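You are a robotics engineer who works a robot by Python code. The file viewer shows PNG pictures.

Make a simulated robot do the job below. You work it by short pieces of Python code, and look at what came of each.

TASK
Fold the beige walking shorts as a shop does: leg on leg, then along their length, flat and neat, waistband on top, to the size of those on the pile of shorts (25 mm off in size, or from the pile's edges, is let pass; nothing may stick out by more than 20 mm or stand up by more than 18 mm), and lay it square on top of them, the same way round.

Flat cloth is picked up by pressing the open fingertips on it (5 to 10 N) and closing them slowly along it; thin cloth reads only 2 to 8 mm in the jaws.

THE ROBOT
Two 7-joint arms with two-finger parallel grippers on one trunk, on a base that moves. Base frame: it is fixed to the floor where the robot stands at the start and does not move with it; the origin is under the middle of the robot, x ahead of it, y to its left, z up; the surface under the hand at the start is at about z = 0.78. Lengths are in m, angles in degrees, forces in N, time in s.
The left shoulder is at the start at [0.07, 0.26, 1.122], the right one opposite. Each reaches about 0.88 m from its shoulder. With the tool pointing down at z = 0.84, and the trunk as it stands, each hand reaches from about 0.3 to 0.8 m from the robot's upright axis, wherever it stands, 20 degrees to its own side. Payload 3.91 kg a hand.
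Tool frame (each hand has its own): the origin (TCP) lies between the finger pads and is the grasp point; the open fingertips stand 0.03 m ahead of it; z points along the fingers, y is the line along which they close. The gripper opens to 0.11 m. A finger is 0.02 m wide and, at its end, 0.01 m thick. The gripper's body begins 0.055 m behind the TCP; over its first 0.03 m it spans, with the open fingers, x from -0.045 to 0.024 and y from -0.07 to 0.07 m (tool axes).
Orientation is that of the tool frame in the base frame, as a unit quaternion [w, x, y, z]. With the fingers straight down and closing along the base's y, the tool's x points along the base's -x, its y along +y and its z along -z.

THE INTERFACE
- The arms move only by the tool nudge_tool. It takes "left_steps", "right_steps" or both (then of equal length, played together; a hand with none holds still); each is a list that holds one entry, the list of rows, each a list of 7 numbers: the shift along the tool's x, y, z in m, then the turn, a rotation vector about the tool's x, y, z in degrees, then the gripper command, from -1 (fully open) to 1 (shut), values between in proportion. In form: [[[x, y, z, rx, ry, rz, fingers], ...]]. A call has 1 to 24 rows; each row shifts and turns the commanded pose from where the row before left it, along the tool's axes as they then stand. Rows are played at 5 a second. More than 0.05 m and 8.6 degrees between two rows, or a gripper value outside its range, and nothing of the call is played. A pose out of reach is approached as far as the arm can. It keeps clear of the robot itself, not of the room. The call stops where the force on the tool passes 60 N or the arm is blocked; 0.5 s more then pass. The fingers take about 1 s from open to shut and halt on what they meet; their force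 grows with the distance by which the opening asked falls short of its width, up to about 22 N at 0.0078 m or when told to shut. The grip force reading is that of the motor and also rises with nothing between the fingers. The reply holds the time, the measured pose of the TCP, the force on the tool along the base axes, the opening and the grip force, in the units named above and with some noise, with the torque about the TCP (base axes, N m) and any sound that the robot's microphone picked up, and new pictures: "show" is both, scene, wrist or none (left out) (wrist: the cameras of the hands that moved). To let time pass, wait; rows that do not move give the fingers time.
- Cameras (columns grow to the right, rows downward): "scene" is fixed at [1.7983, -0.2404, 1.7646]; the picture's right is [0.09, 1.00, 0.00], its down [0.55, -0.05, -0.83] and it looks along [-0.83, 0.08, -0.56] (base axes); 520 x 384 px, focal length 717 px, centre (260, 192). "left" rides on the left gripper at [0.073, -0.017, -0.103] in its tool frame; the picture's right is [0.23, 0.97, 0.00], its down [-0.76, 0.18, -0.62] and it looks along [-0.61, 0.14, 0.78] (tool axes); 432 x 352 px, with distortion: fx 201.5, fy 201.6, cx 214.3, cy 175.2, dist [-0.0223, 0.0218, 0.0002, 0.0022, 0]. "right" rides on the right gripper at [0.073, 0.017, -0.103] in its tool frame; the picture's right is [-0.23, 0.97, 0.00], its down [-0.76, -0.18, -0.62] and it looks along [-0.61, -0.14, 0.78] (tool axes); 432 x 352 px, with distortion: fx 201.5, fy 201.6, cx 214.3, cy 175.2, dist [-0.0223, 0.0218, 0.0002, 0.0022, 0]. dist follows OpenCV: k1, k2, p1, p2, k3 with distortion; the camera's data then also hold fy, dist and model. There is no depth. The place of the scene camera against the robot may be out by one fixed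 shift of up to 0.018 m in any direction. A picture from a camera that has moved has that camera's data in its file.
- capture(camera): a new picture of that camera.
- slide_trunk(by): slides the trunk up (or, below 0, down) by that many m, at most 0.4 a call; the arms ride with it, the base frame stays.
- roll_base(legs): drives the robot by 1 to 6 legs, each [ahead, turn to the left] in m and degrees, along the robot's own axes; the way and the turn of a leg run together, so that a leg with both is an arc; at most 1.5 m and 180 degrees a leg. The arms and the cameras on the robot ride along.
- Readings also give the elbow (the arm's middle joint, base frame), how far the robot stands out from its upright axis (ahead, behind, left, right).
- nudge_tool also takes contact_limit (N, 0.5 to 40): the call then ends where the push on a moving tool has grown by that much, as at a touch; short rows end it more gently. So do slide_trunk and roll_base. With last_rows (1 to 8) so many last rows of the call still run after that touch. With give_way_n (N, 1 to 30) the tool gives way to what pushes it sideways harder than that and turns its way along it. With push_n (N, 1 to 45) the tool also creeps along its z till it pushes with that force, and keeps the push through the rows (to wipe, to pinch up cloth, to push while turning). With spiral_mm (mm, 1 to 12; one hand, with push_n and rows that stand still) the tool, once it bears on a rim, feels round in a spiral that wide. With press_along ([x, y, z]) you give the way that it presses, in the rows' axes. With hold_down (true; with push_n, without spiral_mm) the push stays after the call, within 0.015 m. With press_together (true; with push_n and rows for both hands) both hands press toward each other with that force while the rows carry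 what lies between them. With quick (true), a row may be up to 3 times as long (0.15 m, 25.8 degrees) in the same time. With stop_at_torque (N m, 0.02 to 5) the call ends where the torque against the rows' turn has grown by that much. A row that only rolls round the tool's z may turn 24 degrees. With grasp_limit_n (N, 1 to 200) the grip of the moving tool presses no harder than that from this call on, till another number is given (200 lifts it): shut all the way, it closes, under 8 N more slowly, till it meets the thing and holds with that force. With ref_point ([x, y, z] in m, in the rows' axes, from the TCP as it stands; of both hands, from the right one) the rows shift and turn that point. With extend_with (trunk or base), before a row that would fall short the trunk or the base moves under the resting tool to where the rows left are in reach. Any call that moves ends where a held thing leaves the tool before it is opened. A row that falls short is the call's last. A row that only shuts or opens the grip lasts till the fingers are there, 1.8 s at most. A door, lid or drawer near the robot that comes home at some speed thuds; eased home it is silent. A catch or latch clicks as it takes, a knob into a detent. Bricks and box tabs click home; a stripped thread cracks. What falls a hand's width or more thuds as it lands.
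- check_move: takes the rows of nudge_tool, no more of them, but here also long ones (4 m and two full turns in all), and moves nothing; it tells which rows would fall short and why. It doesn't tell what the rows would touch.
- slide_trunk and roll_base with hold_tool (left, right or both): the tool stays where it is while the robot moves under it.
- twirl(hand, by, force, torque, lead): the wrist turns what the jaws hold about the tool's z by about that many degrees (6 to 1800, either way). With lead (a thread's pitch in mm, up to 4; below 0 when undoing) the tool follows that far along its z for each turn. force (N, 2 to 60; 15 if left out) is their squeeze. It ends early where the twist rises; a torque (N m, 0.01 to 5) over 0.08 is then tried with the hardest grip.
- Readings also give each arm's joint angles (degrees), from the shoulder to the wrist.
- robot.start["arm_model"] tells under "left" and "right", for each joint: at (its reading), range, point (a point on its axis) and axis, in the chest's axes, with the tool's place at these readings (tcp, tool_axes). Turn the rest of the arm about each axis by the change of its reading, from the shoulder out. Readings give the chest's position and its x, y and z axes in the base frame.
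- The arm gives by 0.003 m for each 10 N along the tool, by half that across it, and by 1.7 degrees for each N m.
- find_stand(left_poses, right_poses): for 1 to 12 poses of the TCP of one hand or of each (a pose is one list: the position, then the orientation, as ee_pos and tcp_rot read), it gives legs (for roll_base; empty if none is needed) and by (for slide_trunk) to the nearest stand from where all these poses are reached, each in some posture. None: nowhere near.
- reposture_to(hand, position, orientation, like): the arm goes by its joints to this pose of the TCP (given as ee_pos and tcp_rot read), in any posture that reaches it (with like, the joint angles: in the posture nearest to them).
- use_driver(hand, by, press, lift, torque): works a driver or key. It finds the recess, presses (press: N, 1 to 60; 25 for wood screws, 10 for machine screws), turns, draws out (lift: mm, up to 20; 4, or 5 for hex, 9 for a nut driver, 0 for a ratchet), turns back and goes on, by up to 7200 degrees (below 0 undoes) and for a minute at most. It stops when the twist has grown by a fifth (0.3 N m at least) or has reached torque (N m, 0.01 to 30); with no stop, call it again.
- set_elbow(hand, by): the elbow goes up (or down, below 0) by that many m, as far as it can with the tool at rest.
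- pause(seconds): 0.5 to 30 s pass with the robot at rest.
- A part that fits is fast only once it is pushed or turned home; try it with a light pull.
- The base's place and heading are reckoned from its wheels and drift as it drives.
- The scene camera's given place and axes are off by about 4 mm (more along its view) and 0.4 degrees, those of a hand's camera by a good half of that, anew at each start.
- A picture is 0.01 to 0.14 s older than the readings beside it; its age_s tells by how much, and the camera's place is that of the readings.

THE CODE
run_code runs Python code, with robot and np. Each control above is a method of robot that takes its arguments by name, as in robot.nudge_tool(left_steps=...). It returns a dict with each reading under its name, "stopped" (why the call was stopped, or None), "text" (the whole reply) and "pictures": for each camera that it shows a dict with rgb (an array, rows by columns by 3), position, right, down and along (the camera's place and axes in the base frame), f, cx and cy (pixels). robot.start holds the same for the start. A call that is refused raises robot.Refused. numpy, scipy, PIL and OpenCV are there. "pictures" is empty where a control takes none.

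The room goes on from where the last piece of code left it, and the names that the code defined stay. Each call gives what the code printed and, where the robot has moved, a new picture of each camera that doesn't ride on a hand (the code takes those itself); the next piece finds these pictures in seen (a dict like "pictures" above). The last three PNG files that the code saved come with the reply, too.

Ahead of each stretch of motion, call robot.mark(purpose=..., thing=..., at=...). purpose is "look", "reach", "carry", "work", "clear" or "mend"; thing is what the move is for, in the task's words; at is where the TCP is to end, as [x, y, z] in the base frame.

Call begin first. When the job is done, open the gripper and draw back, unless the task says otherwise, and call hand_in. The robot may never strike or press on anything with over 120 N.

Request:
begin()

```text
The code runs in /workdir/runs/start0.
time_s: 0.0
left_ee_pos: [0.6242, 0.0767, 1.1227]
left_tcp_rot: [0.0, 0.0, 1.0, 0.0]
left_wrist_force: [0.0, 0.0, 0.0]
left_ft_torque: [0.0, 0.0, 0.0]
left_width: 0.1099
left_grip_force: 0.0
left_joint angles: [127.8, -14.9, -146.5, 42.6, -77.2, 71.8, 135.6]
left_elbow: [0.371, 0.146, 1.3231]
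right_ee_pos: [0.3903, -0.3441, 1.0966]
right_tcp_rot: [0.001, 0.0, 1.0, 0.0]
right_wrist_force: [0.0, 0.0, 0.0]
right_ft_torque: [0.0, 0.0, 0.0]
right_width: 0.1099
right_grip_force: 0.0
right_joint angles: [-20.0, 137.6, 40.9, 125.7, -68.4, 40.8, 159.5]
right_elbow: [0.192, -0.5, 1.39]
trunk travel left (down, up): [-0.632, 0.308]
robot x, y, heading: [0.0005, -0.0016, -0.1]
stands out: [0.68, 0.28, 0.33, 0.58]
chest position: [0.0002, -0.0002, 1.1221]
chest axes: [[1.0, 0.0, -0.0002], [0.0, 1.0, 0.0002], [0.0002, -0.0002, 1.0]]
at 0 s; pictures: scene
```

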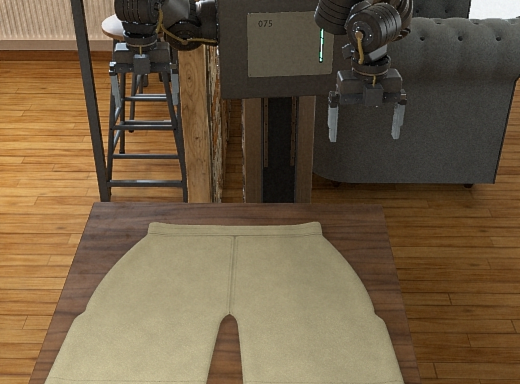

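```python
from PIL import Image
import cv2
print(robot.start.keys())
print({k:v for k,v in robot.start.items() if k not in ('pictures','text')})
pics={}
for c in ['scene','left','right']:
    r=robot.capture(camera=c)
    print(r.keys())
    p=r['pictures'][c]
    pics[c]=p
    print(c,{k:v for k,v in p.items() if k!='rgb'})
    Image.fromarray(p['rgb']).resize((p['rgb'].shape[1]*2,p['rgb'].shape[0]*2),Image.LANCZOS).save(f'{c}0.png')
```

```text
dict_keys(['stopped', 'text', 'time_s', 'left_ee_pos', 'left_tcp_rot', 'left_wrist_force', 'left_ft_torque', 'left_width', 'left_grip_force', 'left_joint angles', 'left_elbow', 'right_ee_pos', 'right_tcp_rot', 'right_wrist_force', 'right_ft_torque', 'right_width', 'right_grip_force', 'right_joint angles', 'right_elbow', 'trunk travel left (down, up)', 'robot x, y, heading', 'stands out', 'chest position', 'chest axes', 'pictures', 'arm_model'])
{'stopped': None, 'time_s': 0.0, 'left_ee_pos': [0.6242, 0.0767, 1.1227], 'left_tcp_rot': [0.0, 0.0, 1.0, 0.0], 'left_wrist_force': [0.0, 0.0, 0.0], 'left_ft_torque': [0.0, 0.0, 0.0], 'left_width': 0.1099, 'left_grip_force': 0.0, 'left_joint angles': [127.8, -14.9, -146.5, 42.6, -77.2, 71.8, 135.6], 'left_elbow': [0.371, 0.146, 1.3231], 'right_ee_pos': [0.3903, -0.3441, 1.0966], 'right_tcp_rot': [0.001, 0.0, 1.0, 0.0], 'right_wrist_force': [0.0, 0.0, 0.0], 'right_ft_torque': [0.0, 0.0, 0.0], 'right_width': 0.1099, 'right_grip_force': 0.0, 'right_joint angles': [-20.0, 137.6, 40.9, 125.7, -68.4, 40.8, 159.5], 'right_elbow': [0.192, -0.5, 1.39], 'trunk travel left (down, up)': [-0.632, 0.308], 'robot x, y, heading': [0.0005, -0.0016, -0.1], 'stands out': [0.68, 0.28, 0.33, 0.58], 'chest position': [0.0002, -0.0002, 1.1221], 'chest axes': [[1.0, 0.0, -0.0002], [0.0, 1.0, 0.0002], [0.0002, -0.0002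, 1.0]], 'arm_model': {'left': {'at': [127.84, -14.88, -146.5, 42.6, -77.2, 71.83, 135.64], 'range': [[-66.0, 170.0], [-23.0, 147.0], [-147.0, 147.0], [2.0, 144.0], [-84.0, 84.0], [-115.0, 115.0], [-172.0, 172.0]], 'point': [[0.0698, 0.188, 0.0], [0.0698, 0.2604, 0.0], [0.1564, 0.2312, 0.0674], [0.371, 0.1467, 0.2013], [0.571, 0.0259, 0.215], [0.6237, 0.0774, 0.1908], [0.6238, 0.0773, 0.1358]], 'axis': [[0.0, -1.0, 0.0002], [-0.6136, 0.0002, 0.7896], [-0.7632, 0.2566, -0.5931], [0.5077, 0.8059, -0.3046], [-0.2223, -0.2191, -0.9501], [-0.6993, 0.7149, -0.0012], [-0.0007, 0.0011, 1.0]], 'slides': [False, False, False, False, False, False, False], 'tcp': [0.6238, 0.0772, 0.0008], 'tool_axes': [[-1.0, -0.0002, -0.0007], [-0.0002, 1.0, -0.0011], [0.0007, -0.0011, -1.0]]}, 'right': {'at': [-20.02, 137.59, 40.94, 125.71, -68.42, 40.83, 159.47], 'range': [[-66.0, 170.0], [-23.0, 147.0], [-147.0, 147.0], [2.0, 144.0], [-84.0, 84.0], [-115.0, 115.0], [-172.0, 172.0]], 'point': [[0.0698, -0.1876, 0.0001], [0.0698, -0.2599, 0.0001], [0.0985, -0.3365, 0.0789], [0.1921, -0.5001, 0.2676], [0.3421, -0.3258, 0.2234], [0.3896, -0.3436, 0.1648], [0.3897, -0.3436, 0.1098]], 'axis': [[0.0, -1.0, 0.0002], [-0.9396, 0.0001, 0.3422], [0.2526, -0.6743, 0.6939], [-0.4414, 0.5578, 0.7028], [0.7077, -0.2652, 0.6549], [0.3507, 0.9365, 0.0002], [0.0014, -0.0003, -1.0]], 'slides': [False, False, False, False, False, False, False], 'tcp': [0.3899, -0.3437, -0.0252], 'tool_axes': [[-1.0, 0.0, -0.0014], [0.0, 1.0, -0.0003], [0.0014, -0.0003, -1.0]]}}}
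dict_keys(['stopped', 'text', 'taken', 'pictures'])
scene {'position': array([ 1.7983, -0.2404,  1.7646]), 'right': array([0.0929, 0.9957, 0.    ]), 'down': array([ 0.5531, -0.0516, -0.8315]), 'along': array([-0.8279,  0.0773, -0.5555]), 'f': 716.6, 'cx': 260.0, 'cy': 192.0, 'age_s': 0.046}
dict_keys(['stopped', 'text', 'taken', 'pictures'])
left {'position': array([0.5513, 0.0592, 1.2254]), 'right': array([-2.265e-01,  9.740e-01, -1.000e-04]), 'down': array([0.7626, 0.1774, 0.6221]), 'along': array([ 0.606 ,  0.1408, -0.783 ]), 'f': 201.5, 'cx': 214.3, 'cy': 175.2, 'fy': 201.6, 'dist': array([-0.0223,  0.0218,  0.0002,  0.0022,  0.    ]), 'model': 'radial', 'age_s': 0.048}
dict_keys(['stopped', 'text', 'taken', 'pictures'])
right {'position': array([ 0.317 , -0.3281,  1.1991]), 'right': array([2.281e-01, 9.736e-01, 4.000e-04]), 'down': array([ 0.7617, -0.1787,  0.6227]), 'along': array([ 0.6064, -0.1417, -0.7824]), 'f': 201.5, 'cx': 214.3, 'cy': 175.2, 'fy': 201.6, 'dist': array([-0.0223,  0.0218,  0.0002,  0.0022,  0.    ]), 'model': 'radial', 'age_s': 0.039}
at 0 s; pictures: scene0.png, left0.png, right0.png
```

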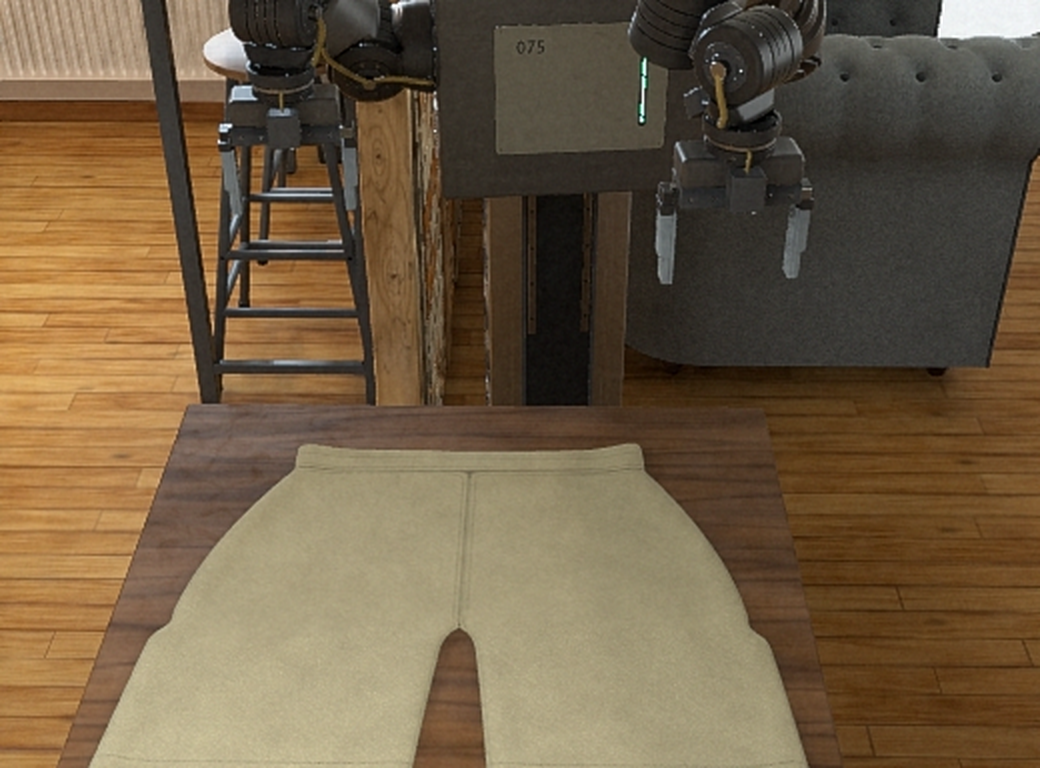

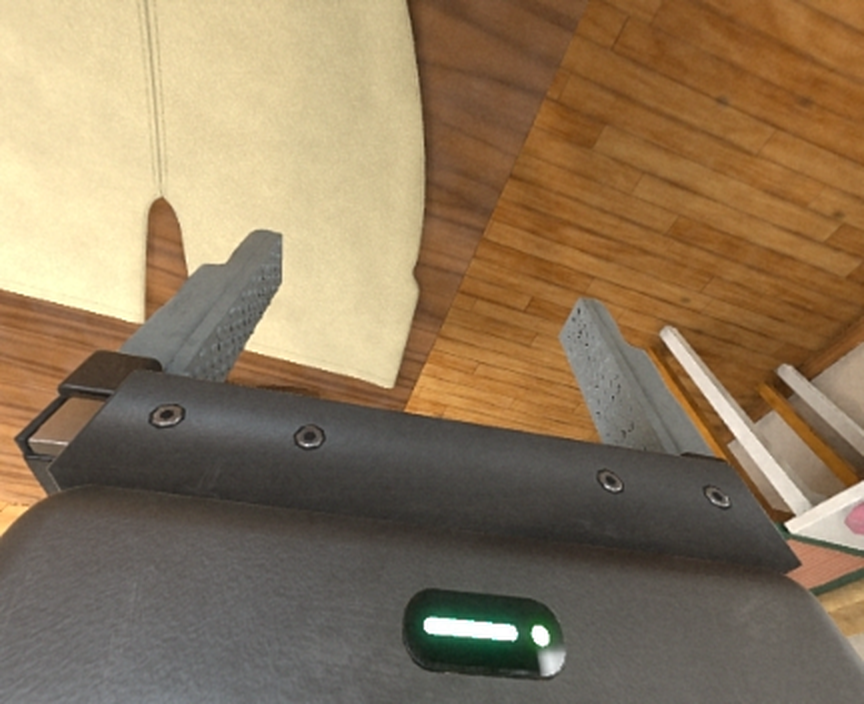

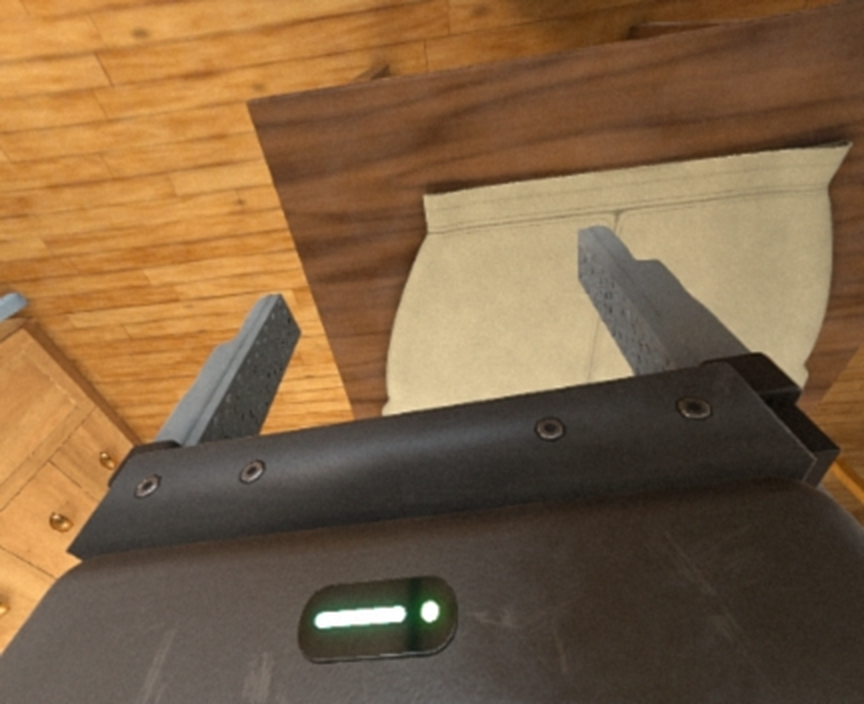

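```python
from scipy.spatial.transform import Rotation as R
def proj(p,P):
    P=np.asarray(P,float); d=P-p['position']
    x=d@p['right']; y=d@p['down']; z=d@p['along']
    z=np.where(z<1e-3,np.nan,z)
    x=x/z;y=y/z
    if 'dist' in p:
        k1,k2,p1,p2,k3=p['dist']; r2=x*x+y*y
        rad=1+k1*r2+k2*r2*r2+k3*r2**3
        x,y=x*rad+2*p1*x*y+p2*(r2+2*x*x), y*rad+p1*(r2+2*y*y)+2*p2*x*y
    return np.stack([p['cx']+p['f']*x,p['cy']+p.get('fy',p['f'])*y],-1)
def ray(p,u,v):
    x=(u-p['cx'])/p['f']; y=(v-p['cy'])/p.get('fy',p['f'])
    if 'dist' in p:
        K=np.array([[p['f'],0,p['cx']],[0,p['fy'],p['cy']],[0,0,1]])
        x,y=cv2.undistortPoints(np.array([[[u,v]]],float),K,np.array(p['dist'],float))[0,0]
    d=p['along']+x*p['right']+y*p['down']
    return d/np.linalg.norm(d)
def hit(p,u,v,z=0.78):
    d=ray(p,u,v); t=(z-p['position'][2])/d[2]
    return p['position']+t*d
def tri(obs):
    A=np.zeros((3,3));b=np.zeros(3)
    for p,u,v in obs:
        d=ray(p,u,v);M=np.eye(3)-np.outer(d,d);A+=M;b+=M@p['position']
    X=np.linalg.solve(A,b)
    return X,[np.round(proj(p,X)-[u,v],1) for p,u,v in obs]
def ortho(p,z=0.78,xr=(0.2,1.3),yr=(-0.6,0.4),s=900,grid=0.1,name=None):
    # image: up = +x, left=+y
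    H=int((xr[1]-xr[0])*s);W=int((yr[1]-yr[0])*s)
    X=xr[1]-(np.arange(H)+.5)/s; Y=yr[1]-(np.arange(W)+.5)/s
    P=np.stack([np.repeat(X[:,None],W,1),np.repeat(Y[None],H,0),np.full((H,W),z)],-1)
    uv=np.nan_to_num(proj(p,P),nan=-100).astype(np.float32)
    im=cv2.remap(p['rgb'],uv[...,0],uv[...,1],cv2.INTER_CUBIC)
    if grid:
        ov=im.copy()
        for x in np.arange(np.ceil(xr[0]/grid)*grid,xr[1],grid):
            r=int((xr[1]-x)*s); cv2.line(ov,(0,r),(W,r),(0,255,255),1); cv2.putText(im,f'{x:.2f}',(2,r-2),0,0.45,(255,255,255),1); cv2.putText(ov,f'{x:.2f}',(2,r-2),0,0.45,(255,255,255),1)
        for y in np.arange(np.ceil(yr[0]/grid)*grid,yr[1],grid):
            c=int((yr[1]-y)*s); cv2.line(ov,(c,0),(c,H),(0,255,255),1); cv2.putText(im,f'{y:.2f}',(c+2,12),0,0.45,(255,255,255),1); cv2.putText(ov,f'{y:.2f}',(c+2,12),0,0.45,(255,255,255),1)
        im=cv2.addWeighted(im,0.65,ov,0.35,0)
    if name: Image.fromarray(im).save(name)
    return im
for c in pics: ortho(pics[c],name=f'o_{c}.png')
```

```text
at 0 s; pictures: o_scene.png, o_left.png, o_right.png
```

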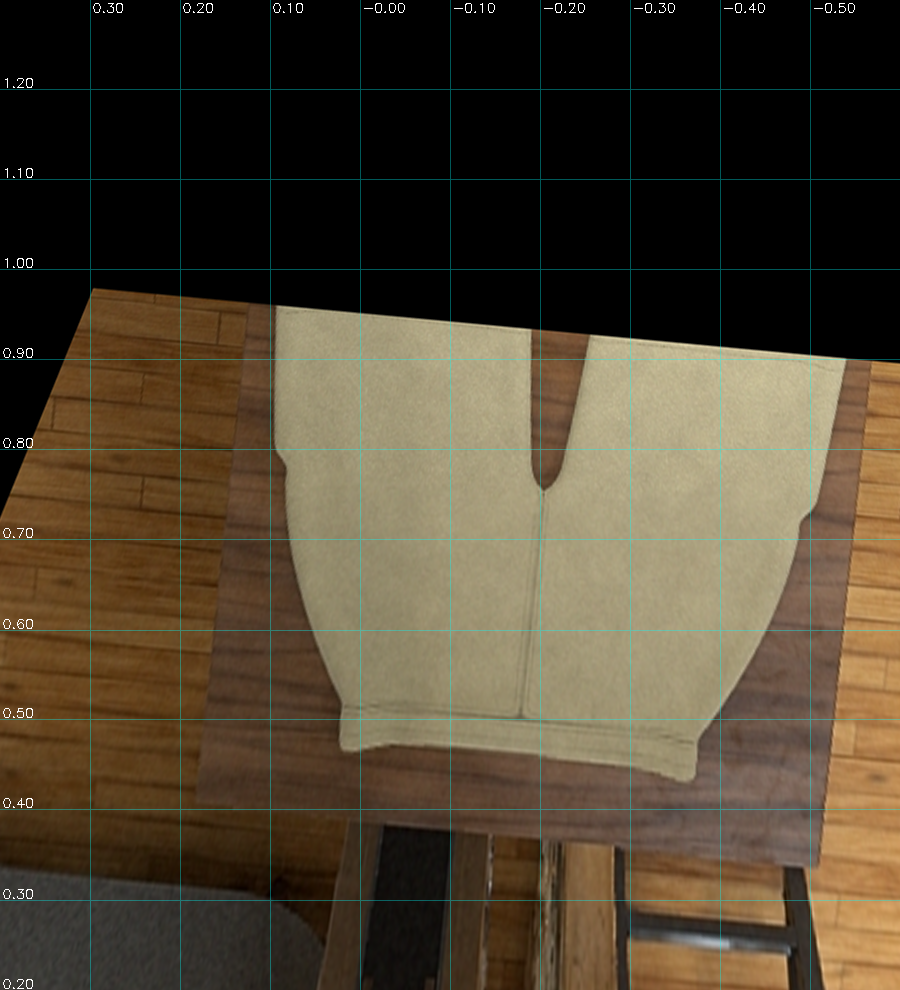

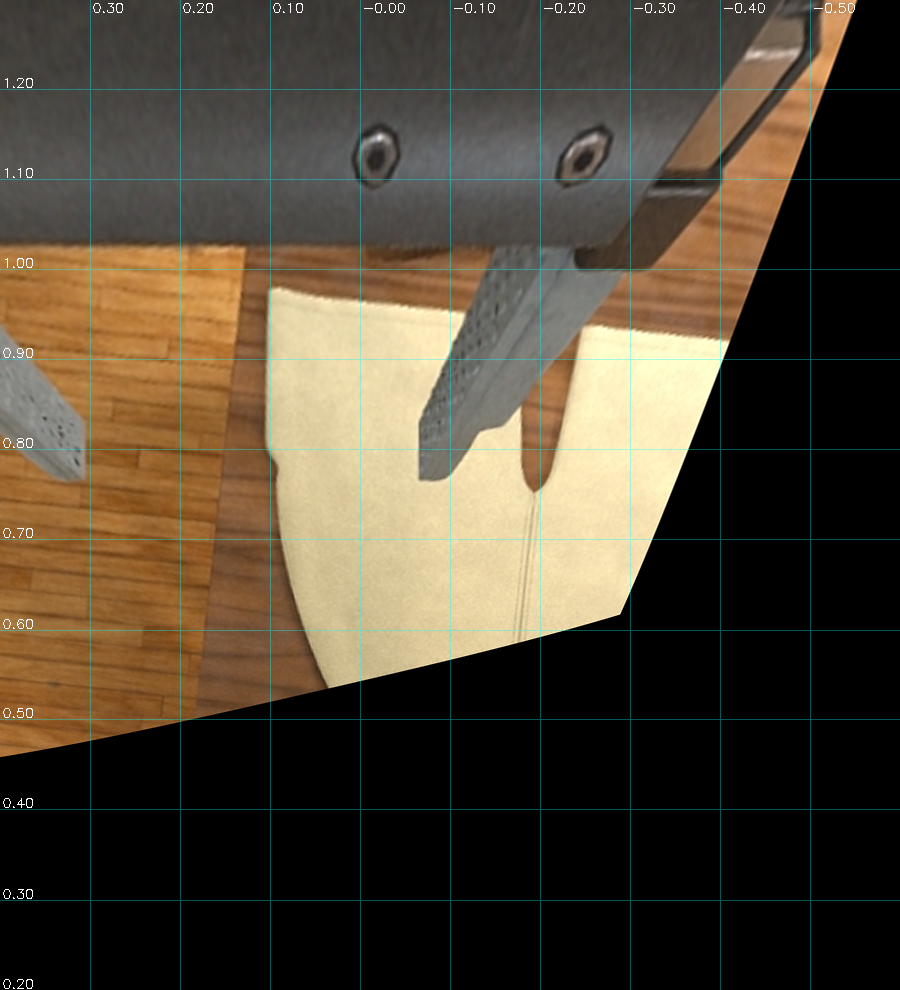

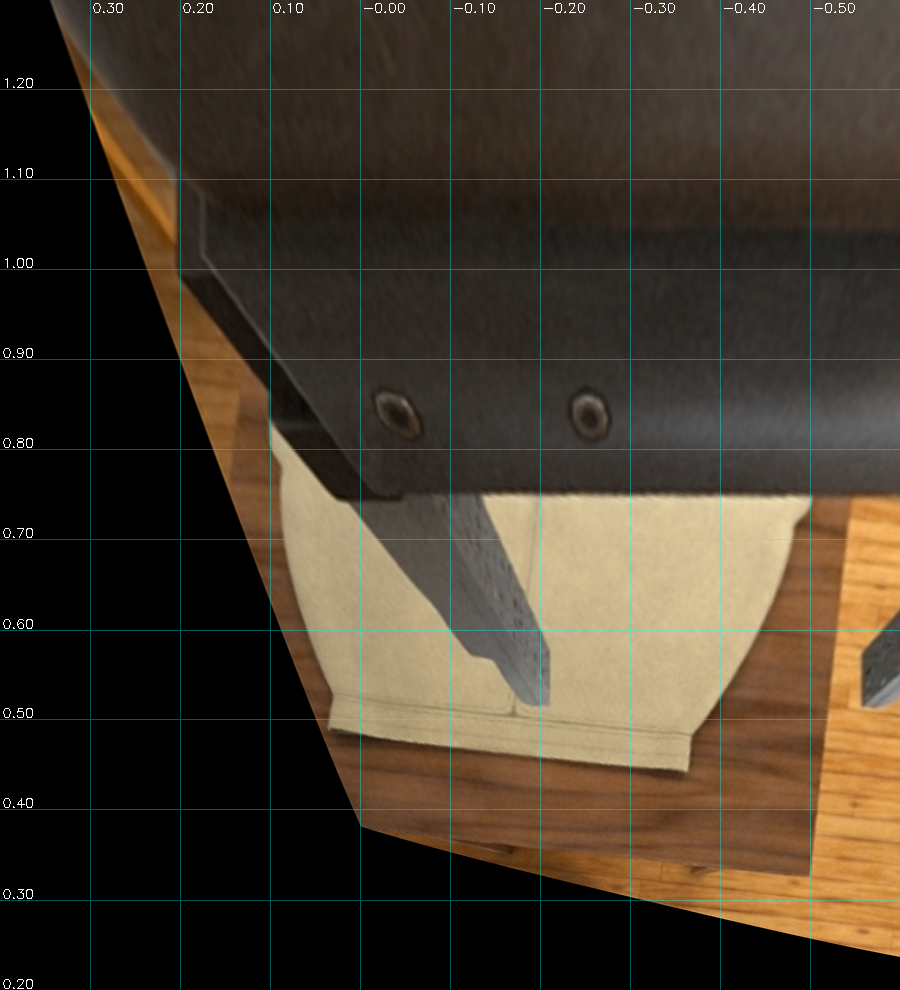

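```python
for c in pics: ortho(pics[c],z=0.0,xr=(-1.0,2.4),yr=(-1.9,1.9),s=260,grid=0.25,name=f'f_{c}.png')
```

```text
at 0 s; pictures: f_scene.png, f_left.png, f_right.png
```

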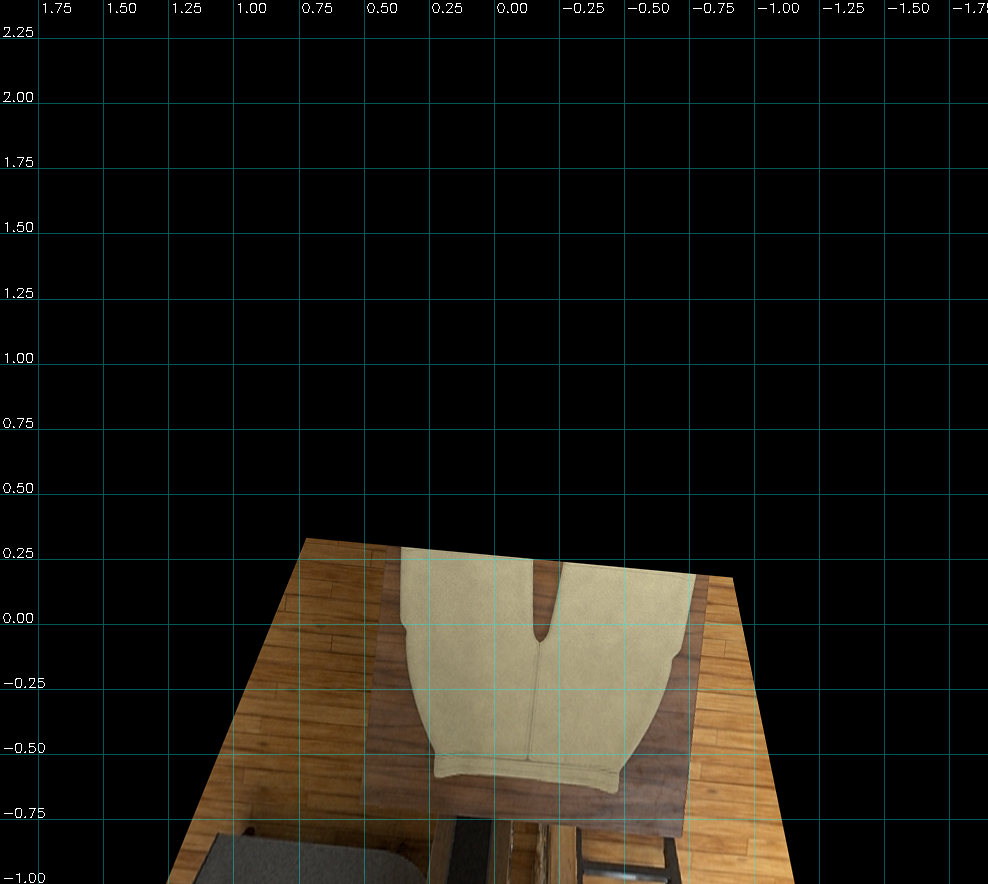

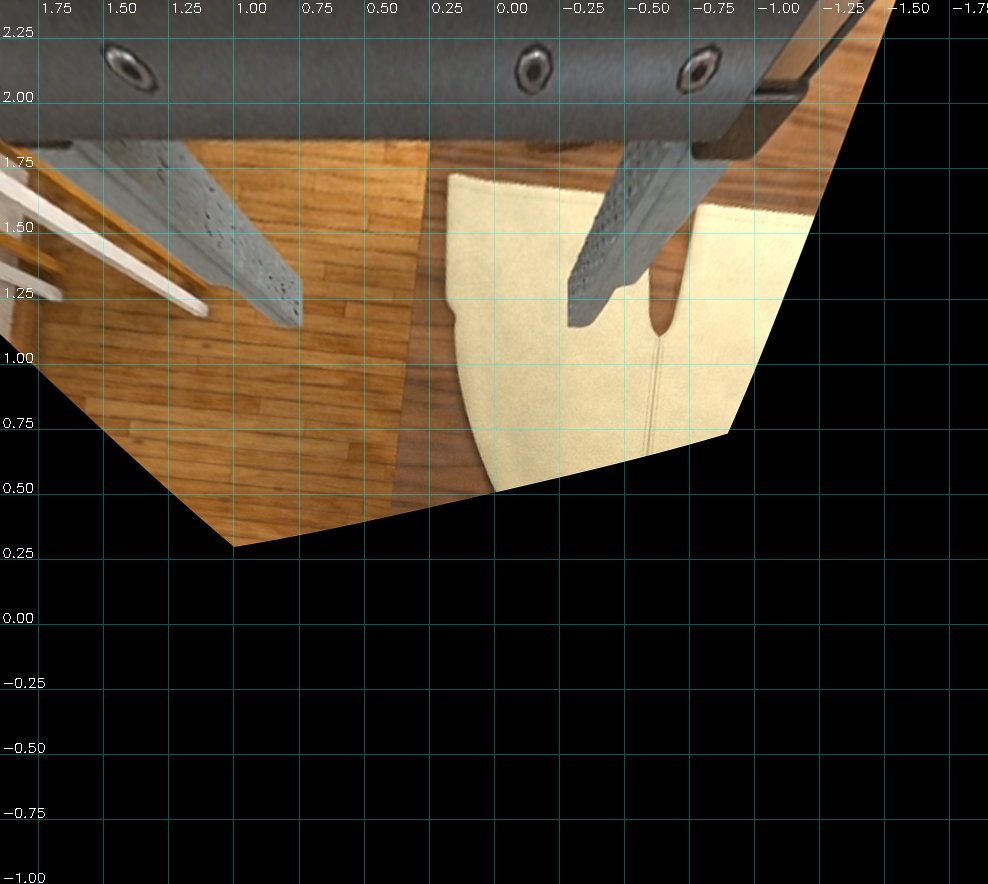

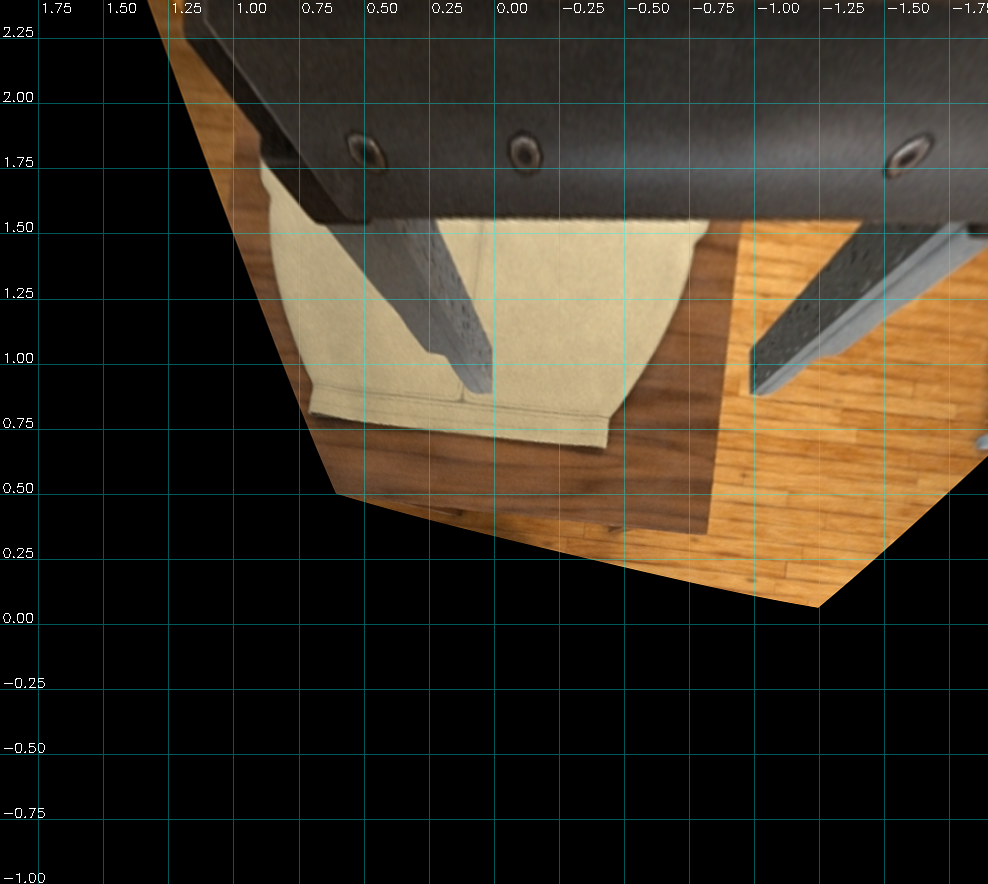

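```python
S=dict(robot.start)
def upd(r):
    for k,v in r.items():
        if k not in('pictures','text'): S[k]=v
    return r
def q2R(q): return R.from_quat([q[1],q[2],q[3],q[0]])
def R2q(r):
    q=r.as_quat(); return [float(q[3]),float(q[0]),float(q[1]),float(q[2])]
def pose(h): return np.array(S[h+'_ee_pos'],float),q2R(S[h+'_tcp_rot'])
DOWN=q2R([0,0,1,0])
def ori(yaw=0,pitch=0,roll=0):
    # pitch>0: fingers lean toward the (yawed) +x ; roll>0: fingers lean toward (yawed) +y
    return R.from_euler('z',yaw,degrees=True)*R.from_euler('y',-pitch,degrees=True)*R.from_euler('x',roll,degrees=True)*DOWN
def rows_from(p0,R0,way):
    rows=[];p=np.array(p0,float);Q=R0
    for (p1,R1,g) in way:
        d=Q.inv().apply(np.array(p1)-p); rv=(Q.inv()*R1).as_rotvec(degrees=True)
        rows.append([float(x) for x in list(d)+list(rv)+[g]]); p=np.array(p1,float);Q=R1
    return rows
def lin(p0,R0,p1,R1,n,g,ease=False):
    rv=(R0.inv()*R1).as_rotvec(); out=[]
    for i in range(1,n+1):
        t=i/n
        if ease: t=0.5*t+0.5*(1-np.cos(np.pi*t))/2
        gg=g if np.isscalar(g) else g[0]+(g[1]-g[0])*i/n
        out.append((np.array(p0)+(np.array(p1)-np.array(p0))*t,R0*R.from_rotvec(rv*t),gg))
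    return out
def status(r=None):
    if r is not None: print('stopped:',r['stopped'])
    for h in('left','right'):
        p,Q=pose(h)
        print(h,np.round(p,4),'z',np.round(Q.apply([0,0,1]),2),'y',np.round(Q.apply([0,1,0]),2),'F',S[h+'_wrist_force'],'w',S[h+'_width'],'gf',S[h+'_grip_force'],'J',S[h+'_joint angles'],'el',S[h+'_elbow'])
    print('base',S['robot x, y, heading'],'chest',S['chest position'],'out',S['stands out'],'t',S['time_s'])
def save(p,name,k=2):
    Image.fromarray(p['rgb']).resize((p['rgb'].shape[1]*k,p['rgb'].shape[0]*k),Image.LANCZOS).save(name)
def cap(c): return robot.capture(camera=c)['pictures'][c]
p0,R0=pose('left')
way=lin(p0,R0,[0.70,0.06,1.18],ori(0,28),5,-1)
rows=rows_from(p0,R0,way)
print(robot.check_move(left_steps=[rows])['text'])
```

```text
every row is in reach
at 0 s; pictures: scene
```

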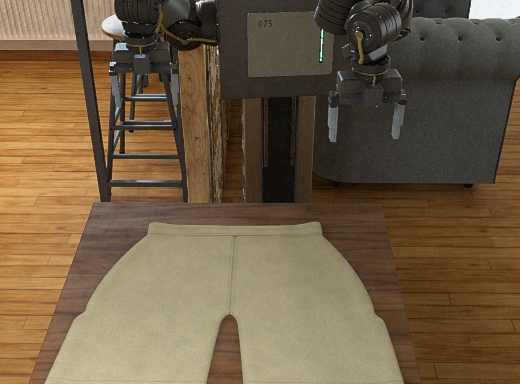

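```python
way=lin(p0,R0,[0.72,0.05,1.19],ori(0,33),5,-1)
rows=rows_from(p0,R0,way)
print(robot.check_move(left_steps=[rows])['text'])
robot.mark(purpose='look',thing='the pile of shorts',at=[0.72,0.05,1.19])
r=upd(robot.nudge_tool(left_steps=[rows])); status(r)
L1=cap('left'); save(L1,'l1.png',3)
ortho(L1,z=0.78,xr=(0.6,1.7),yr=(-0.7,0.3),name='o1.png');
```

```text
every row is in reach
stopped: None
left [0.7204 0.05   1.1902] z [ 0.54  0.   -0.84] y [-0.  1.  0.] F [0.2, -0.4, -0.1] w 0.1099 gf 0.1 J [128.0, -11.6, -126.4, 38.1, -69.1, 31.9, 144.1] el [0.369, 0.159, 1.333]
right [ 0.3904 -0.3443  1.0964] z [ 0.  0. -1.] y [0. 1. 0.] F [0.2, 0.3, 0.2] w 0.1099 gf 0.0 J [-20.0, 137.6, 40.9, 125.7, -68.4, 40.8, 159.4] el [0.192, -0.5, 1.389]
base [0.0005, -0.0016, -0.1] chest [0.0002, -0.0002, 1.1219] out [0.74, 0.28, 0.33, 0.58] t 1.5
at 2 s; pictures: scene, l1.png, o1.png
```

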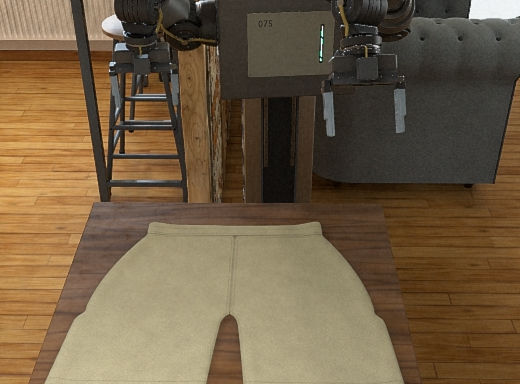

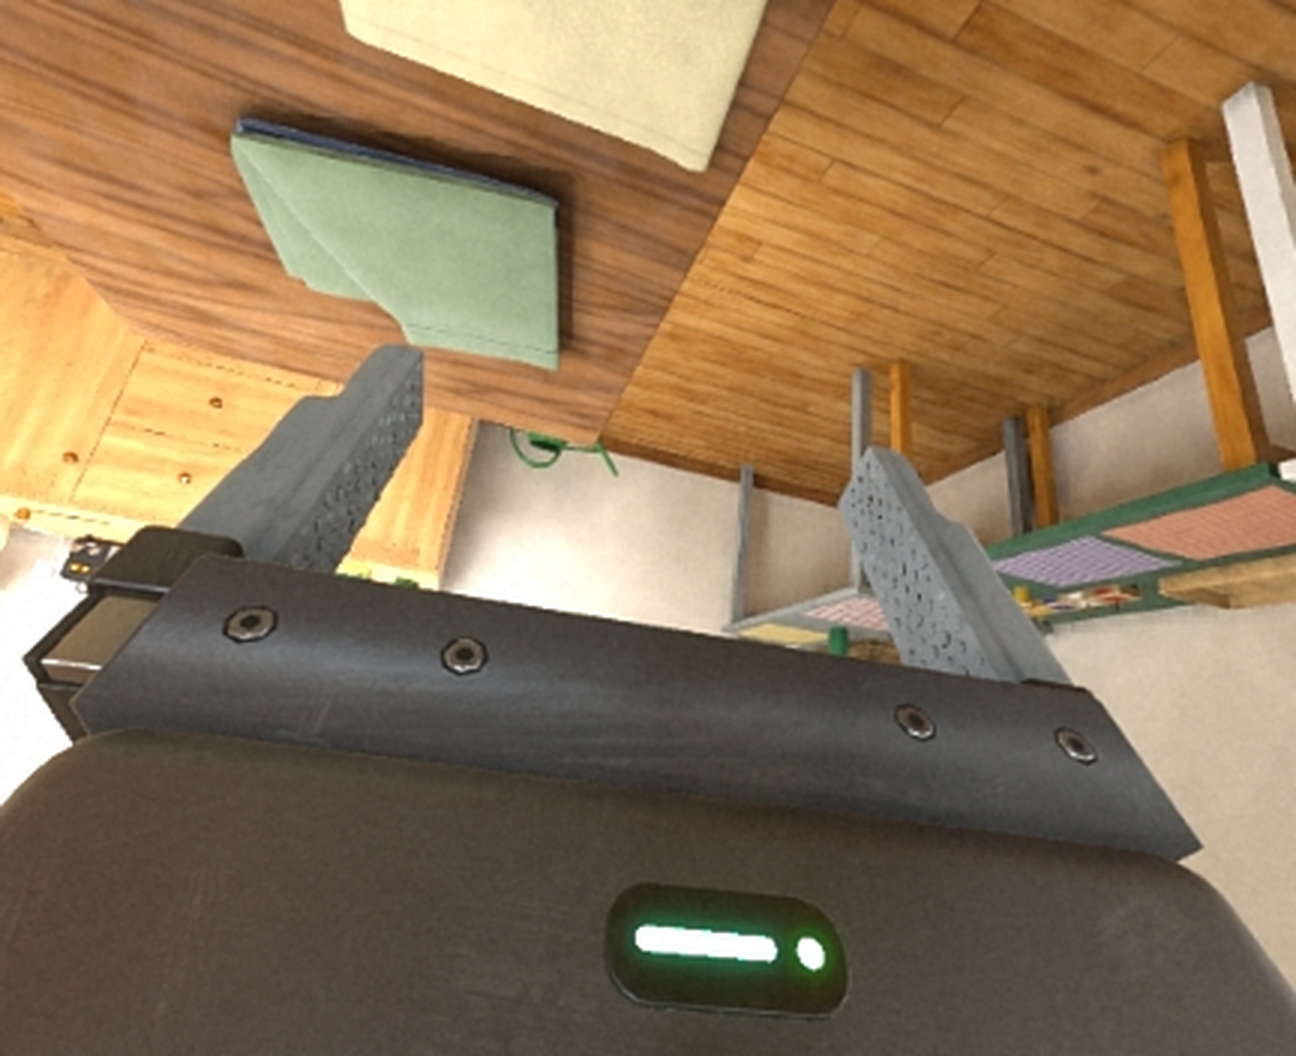

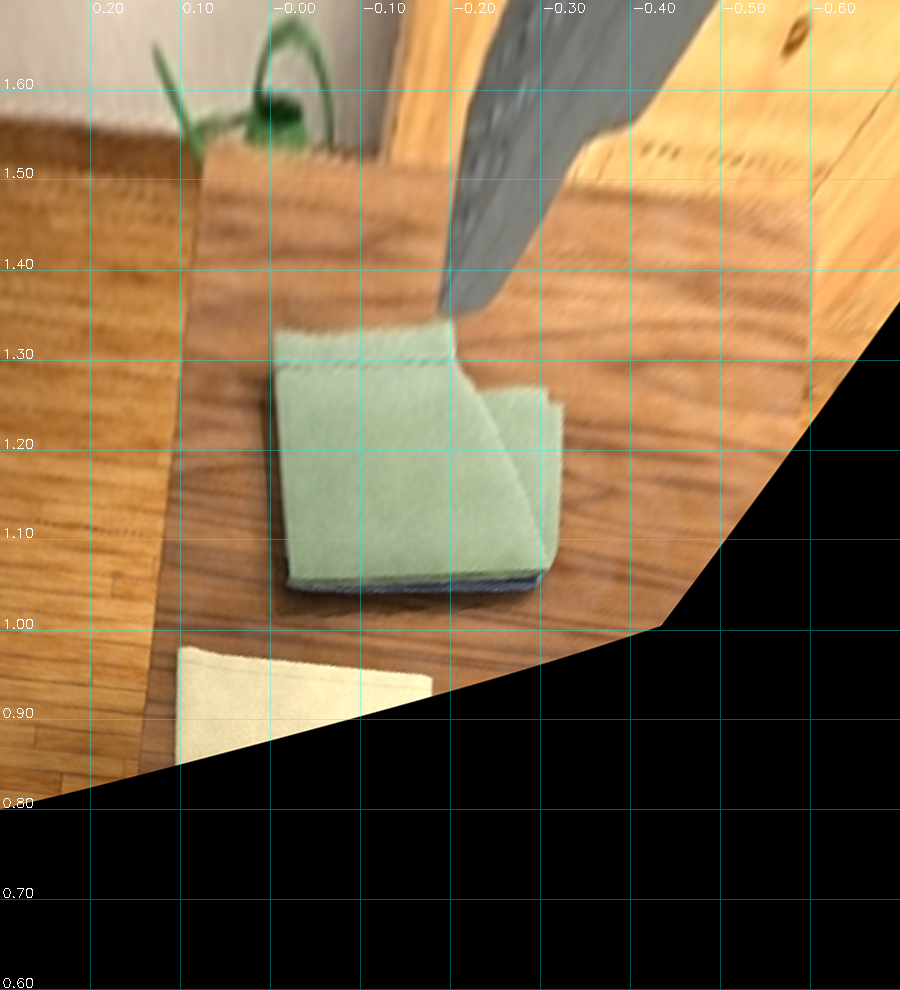

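```python
def avgcap(c,n=6):
    ps=[cap(c) for _ in range(n)]
    p=dict(ps[-1]); p['rgb']=np.mean([q['rgb'].astype(float) for q in ps],0).round().astype(np.uint8); return p
def crop(p,box,k=6,name=None,marks=()):
    u0,v0,u1,v1=box
    im=np.array(Image.fromarray(p['rgb']).crop(box).resize(((u1-u0)*k,(v1-v0)*k),Image.BICUBIC))
    for u in range((u0//10+1)*10,u1,10):
        x=int((u-u0+.5)*k); cv2.line(im,(x,0),(x,6),(255,255,0),1)
        if u%20==0: cv2.putText(im,str(u),(x-12,18),0,0.4,(255,255,0),1)
    for v in range((v0//10+1)*10,v1,10):
        y=int((v-v0+.5)*k); cv2.line(im,(0,y),(6,y),(255,255,0),1)
        if v%20==0: cv2.putText(im,str(v),(8,y+4),0,0.4,(255,255,0),1)
    for m in marks:
        uv=proj(p,m)
        if np.all(np.isfinite(uv)): cv2.drawMarker(im,(int((uv[0]-u0+.5)*k),int((uv[1]-v0+.5)*k)),(255,0,0),cv2.MARKER_CROSS,10,1)
    if name: Image.fromarray(im).save(name)
    return im
SC0=avgcap('scene'); L1=avgcap('left'); R0c=avgcap('right')
def tips(h,w=None):
    p,Q=pose(h); w=S[h+'_width'] if w is None else w
    return [p+Q.apply([0,s*(w/2+0.005),0.03]) for s in(-1,1)]
crop(SC0,(90,30,430,160),4,'a.png',tips('left')+tips('right'))
crop(SC0,(30,190,430,384),3,'b.png')
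crop(L1,(60,0,260,160),6,'c.png');
```

```text
at 2 s; pictures: a.png, b.png, c.png
```

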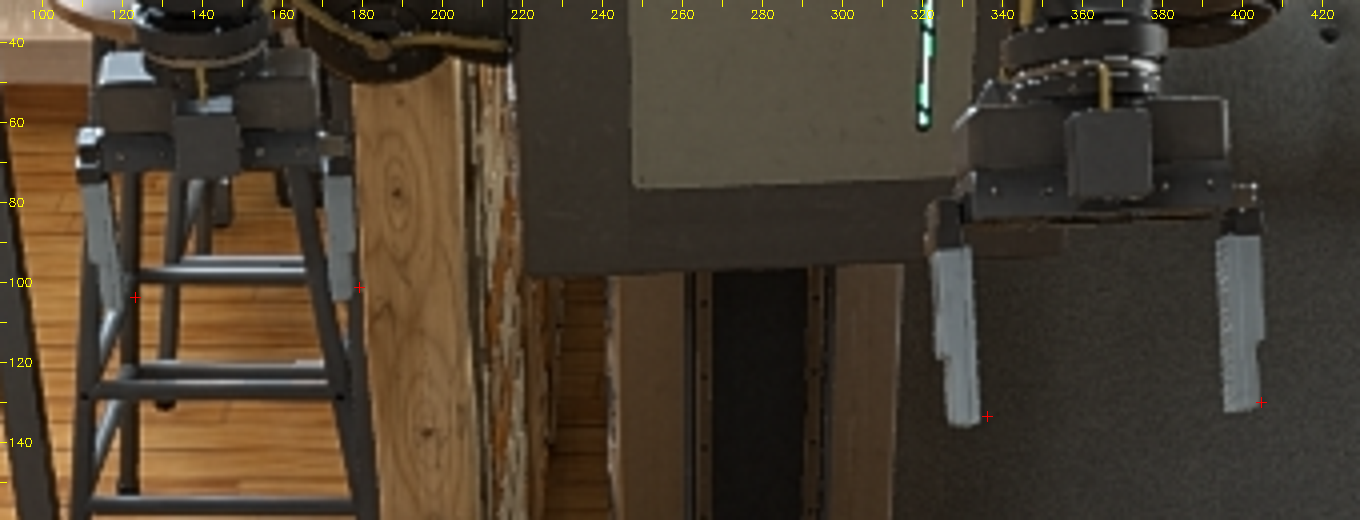

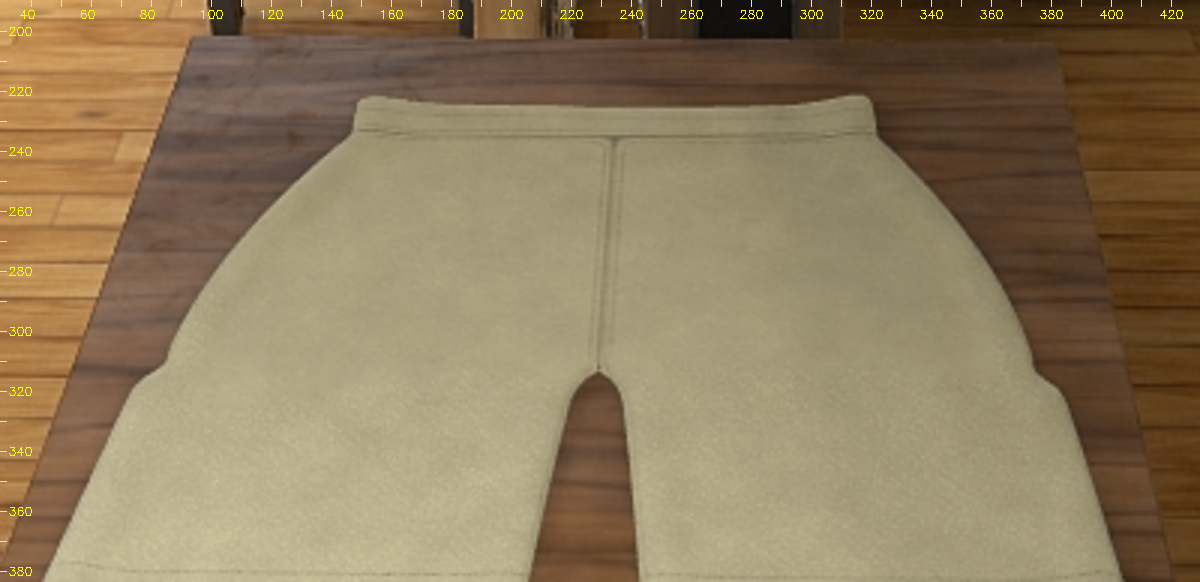

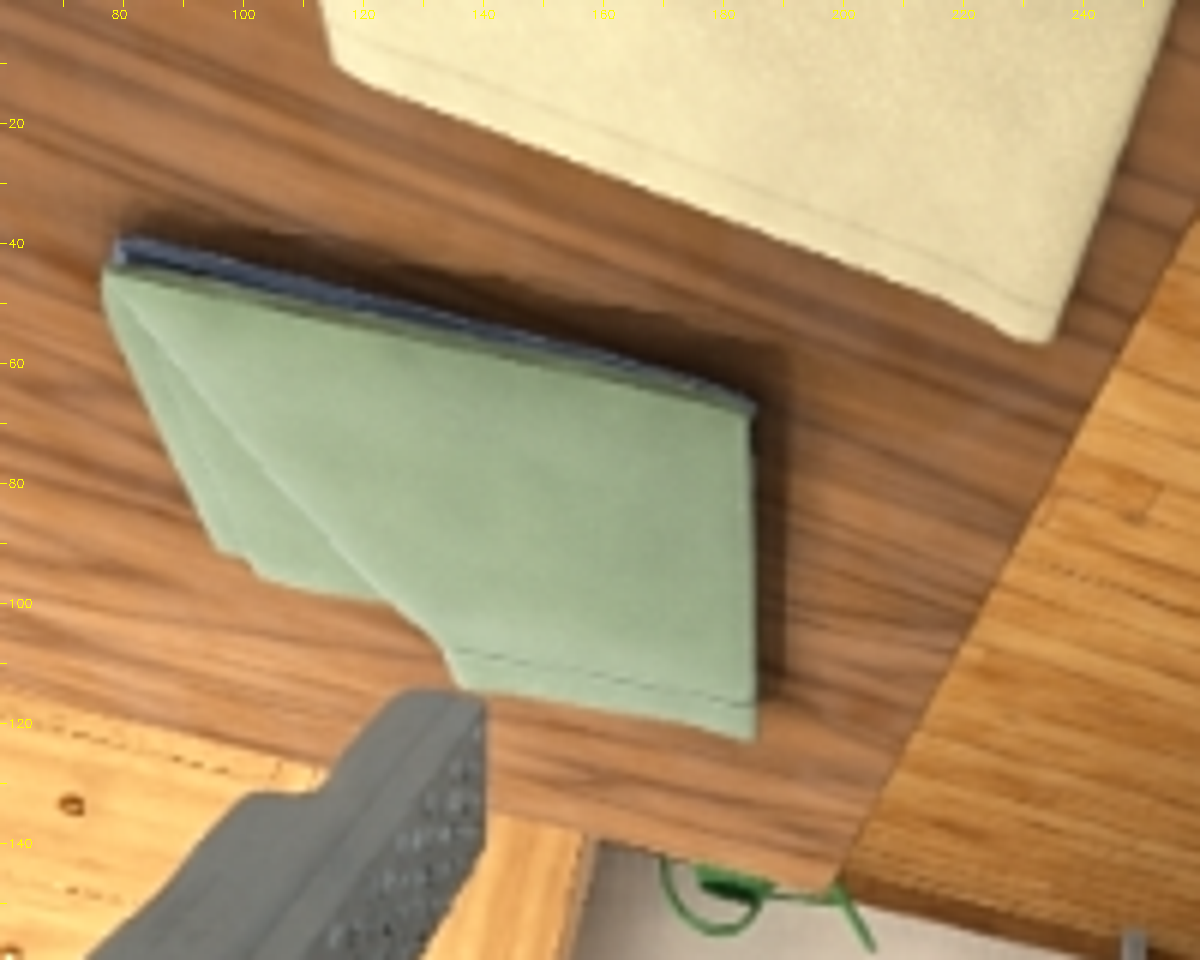

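```python
from scipy.optimize import least_squares
T=tips('left')+tips('right')
obs=np.array([[330.5,135.3],[400,131.5],[118.5,105.0],[175,102.8]])
def adj(p,x):
    q=dict(p); q['position']=p['position']+x[:3]; Q=R.from_rotvec(x[3:6])
    for k in('right','down','along'): q[k]=Q.apply(p[k])
    return q
def res(x):
    q=adj(SC0,x)
    return np.r_[((proj(q,np.array(T))-obs)/0.8).ravel(),x[:3]/0.01,x[3:6]/np.radians(0.3)]
sol=least_squares(res,np.zeros(6)); XS=sol.x; print(np.round(XS,4),np.round(sol.fun,1))
def scene(n=4): return adj(avgcap('scene',n),XS)
SC=adj(SC0,XS)
print('crotch',tri([(SC,229,313.3),(pics['left'],80,98.3)]))
print('tab corner',tri([(SC,93.5,202),(pics['right'],123.5,50.5)]))
print('waist R',tri([(SC,149.5,222.5),(pics['right'],211.5,97)]))
print('waist L',tri([(SC,319,222),(pics['right'],425.5,70.5)]))
print('fly top',tri([(SC,234,235.5),(pics['right'],309,105)]))
print('hem L',tri([(L1,234,56),(pics['left'],196.5,193)]))
print('notch L',tri([(SC,373.5,311.5),(pics['left'],206.5,135)]))
AM=robot.start['arm_model']
def fk(h,q,full=False):
    m=AM[h]; Rm=np.eye(3); t=np.zeros(3); pts=[]
    for a0,qq,pt,ax in zip(m['at'],q,m['point'],m['axis']):
        pt=np.array(pt); ax=np.array(ax)/np.linalg.norm(ax)
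        pts.append(Rm@pt+t)
        Ri=R.from_rotvec(ax*np.radians(qq-a0)).as_matrix()
        t=t+Rm@(pt-Ri@pt); Rm=Rm@Ri
    p=Rm@np.array(m['tcp'])+t; Q=Rm@np.array(m['tool_axes']).T
    return (p,Q,pts) if full else (p,Q)
print(fk('left',S['left_joint angles']))
for h in AM: print(h,[np.round(x,3) for x in fk(h,[0,0,0,0,0,0,0],True)[2]],np.round(fk(h,[0]*7)[0],3),np.round(fk(h,[0]*7)[1],2))
```

```text
[-0.0018  0.0076  0.0008  0.0007  0.0005 -0.0013] [ 0.7 -0.2 -0.5  0.2  0.2  0.1 -0.3 -0.1 -0.2  0.8  0.1  0.1  0.1 -0.2]
crotch (array([ 0.75292502, -0.1943898 ,  0.78196609]), [array([0.2, 0.1]), array([-0.2, -0.1])])
tab corner (array([ 0.32691206, -0.49977743,  0.77625117]), [array([0.2, 0.1]), array([-0.3,  0.1])])
waist R (array([ 0.44011226, -0.36146214,  0.78760572]), [array([-0.5, -0. ]), array([ 0.6, -0.2])])
waist L (array([0.48348136, 0.02686121, 0.79245088]), [array([-0.6,  0.6]), array([ 1.8, -0.5])])
fly top (array([ 0.50304529, -0.1696235 ,  0.78349969]), [array([-0.3,  0.1]), array([ 0.5, -0.1])])
hem L (array([0.99520573, 0.10399992, 0.75911376]), [array([0.1, 0.1]), array([-0.1, -0.1])])
notch L (array([0.77615641, 0.090852  , 0.78381333]), [array([ 0.7, -0. ]), array([-0.5, -0.2])])
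(array([0.71998497, 0.05060784, 0.06831226]), array([[-8.39510501e-01, -2.53044689e-03,  5.43338195e-01],
       [-8.65731722e-04,  9.99994744e-01,  3.31822761e-03],
       [-5.43343261e-01,  2.31499984e-03, -8.39508365e-01]]))
left [array([0.07 , 0.188, 0.   ]), array([ 0.07,  0.26, -0.  ]), array([ 0.07 ,  0.26 , -0.114]), array([ 0.101,  0.26 , -0.378]), array([ 0.07,  0.26, -0.61]), array([ 0.07 ,  0.26 , -0.688]), array([ 0.07 ,  0.26 , -0.743])] [ 0.07   0.26  -0.878] [[-1. -0.  0.]
 [-0.  1. -0.]
 [-0. -0. -1.]]
right [array([ 0.07 , -0.188,  0.   ]), array([ 0.07, -0.26,  0.  ]), array([ 0.07 , -0.26 , -0.113]), array([ 0.101, -0.26 , -0.378]), array([ 0.07, -0.26, -0.61]), array([ 0.07 , -0.26 , -0.688]), array([ 0.07 , -0.26 , -0.743])] [ 0.07  -0.26  -0.878] [[-1.  0.  0.]
 [ 0.  1. -0.]
 [-0. -0. -1.]]
at 2 s; pictures: none, as the robot has not moved
```

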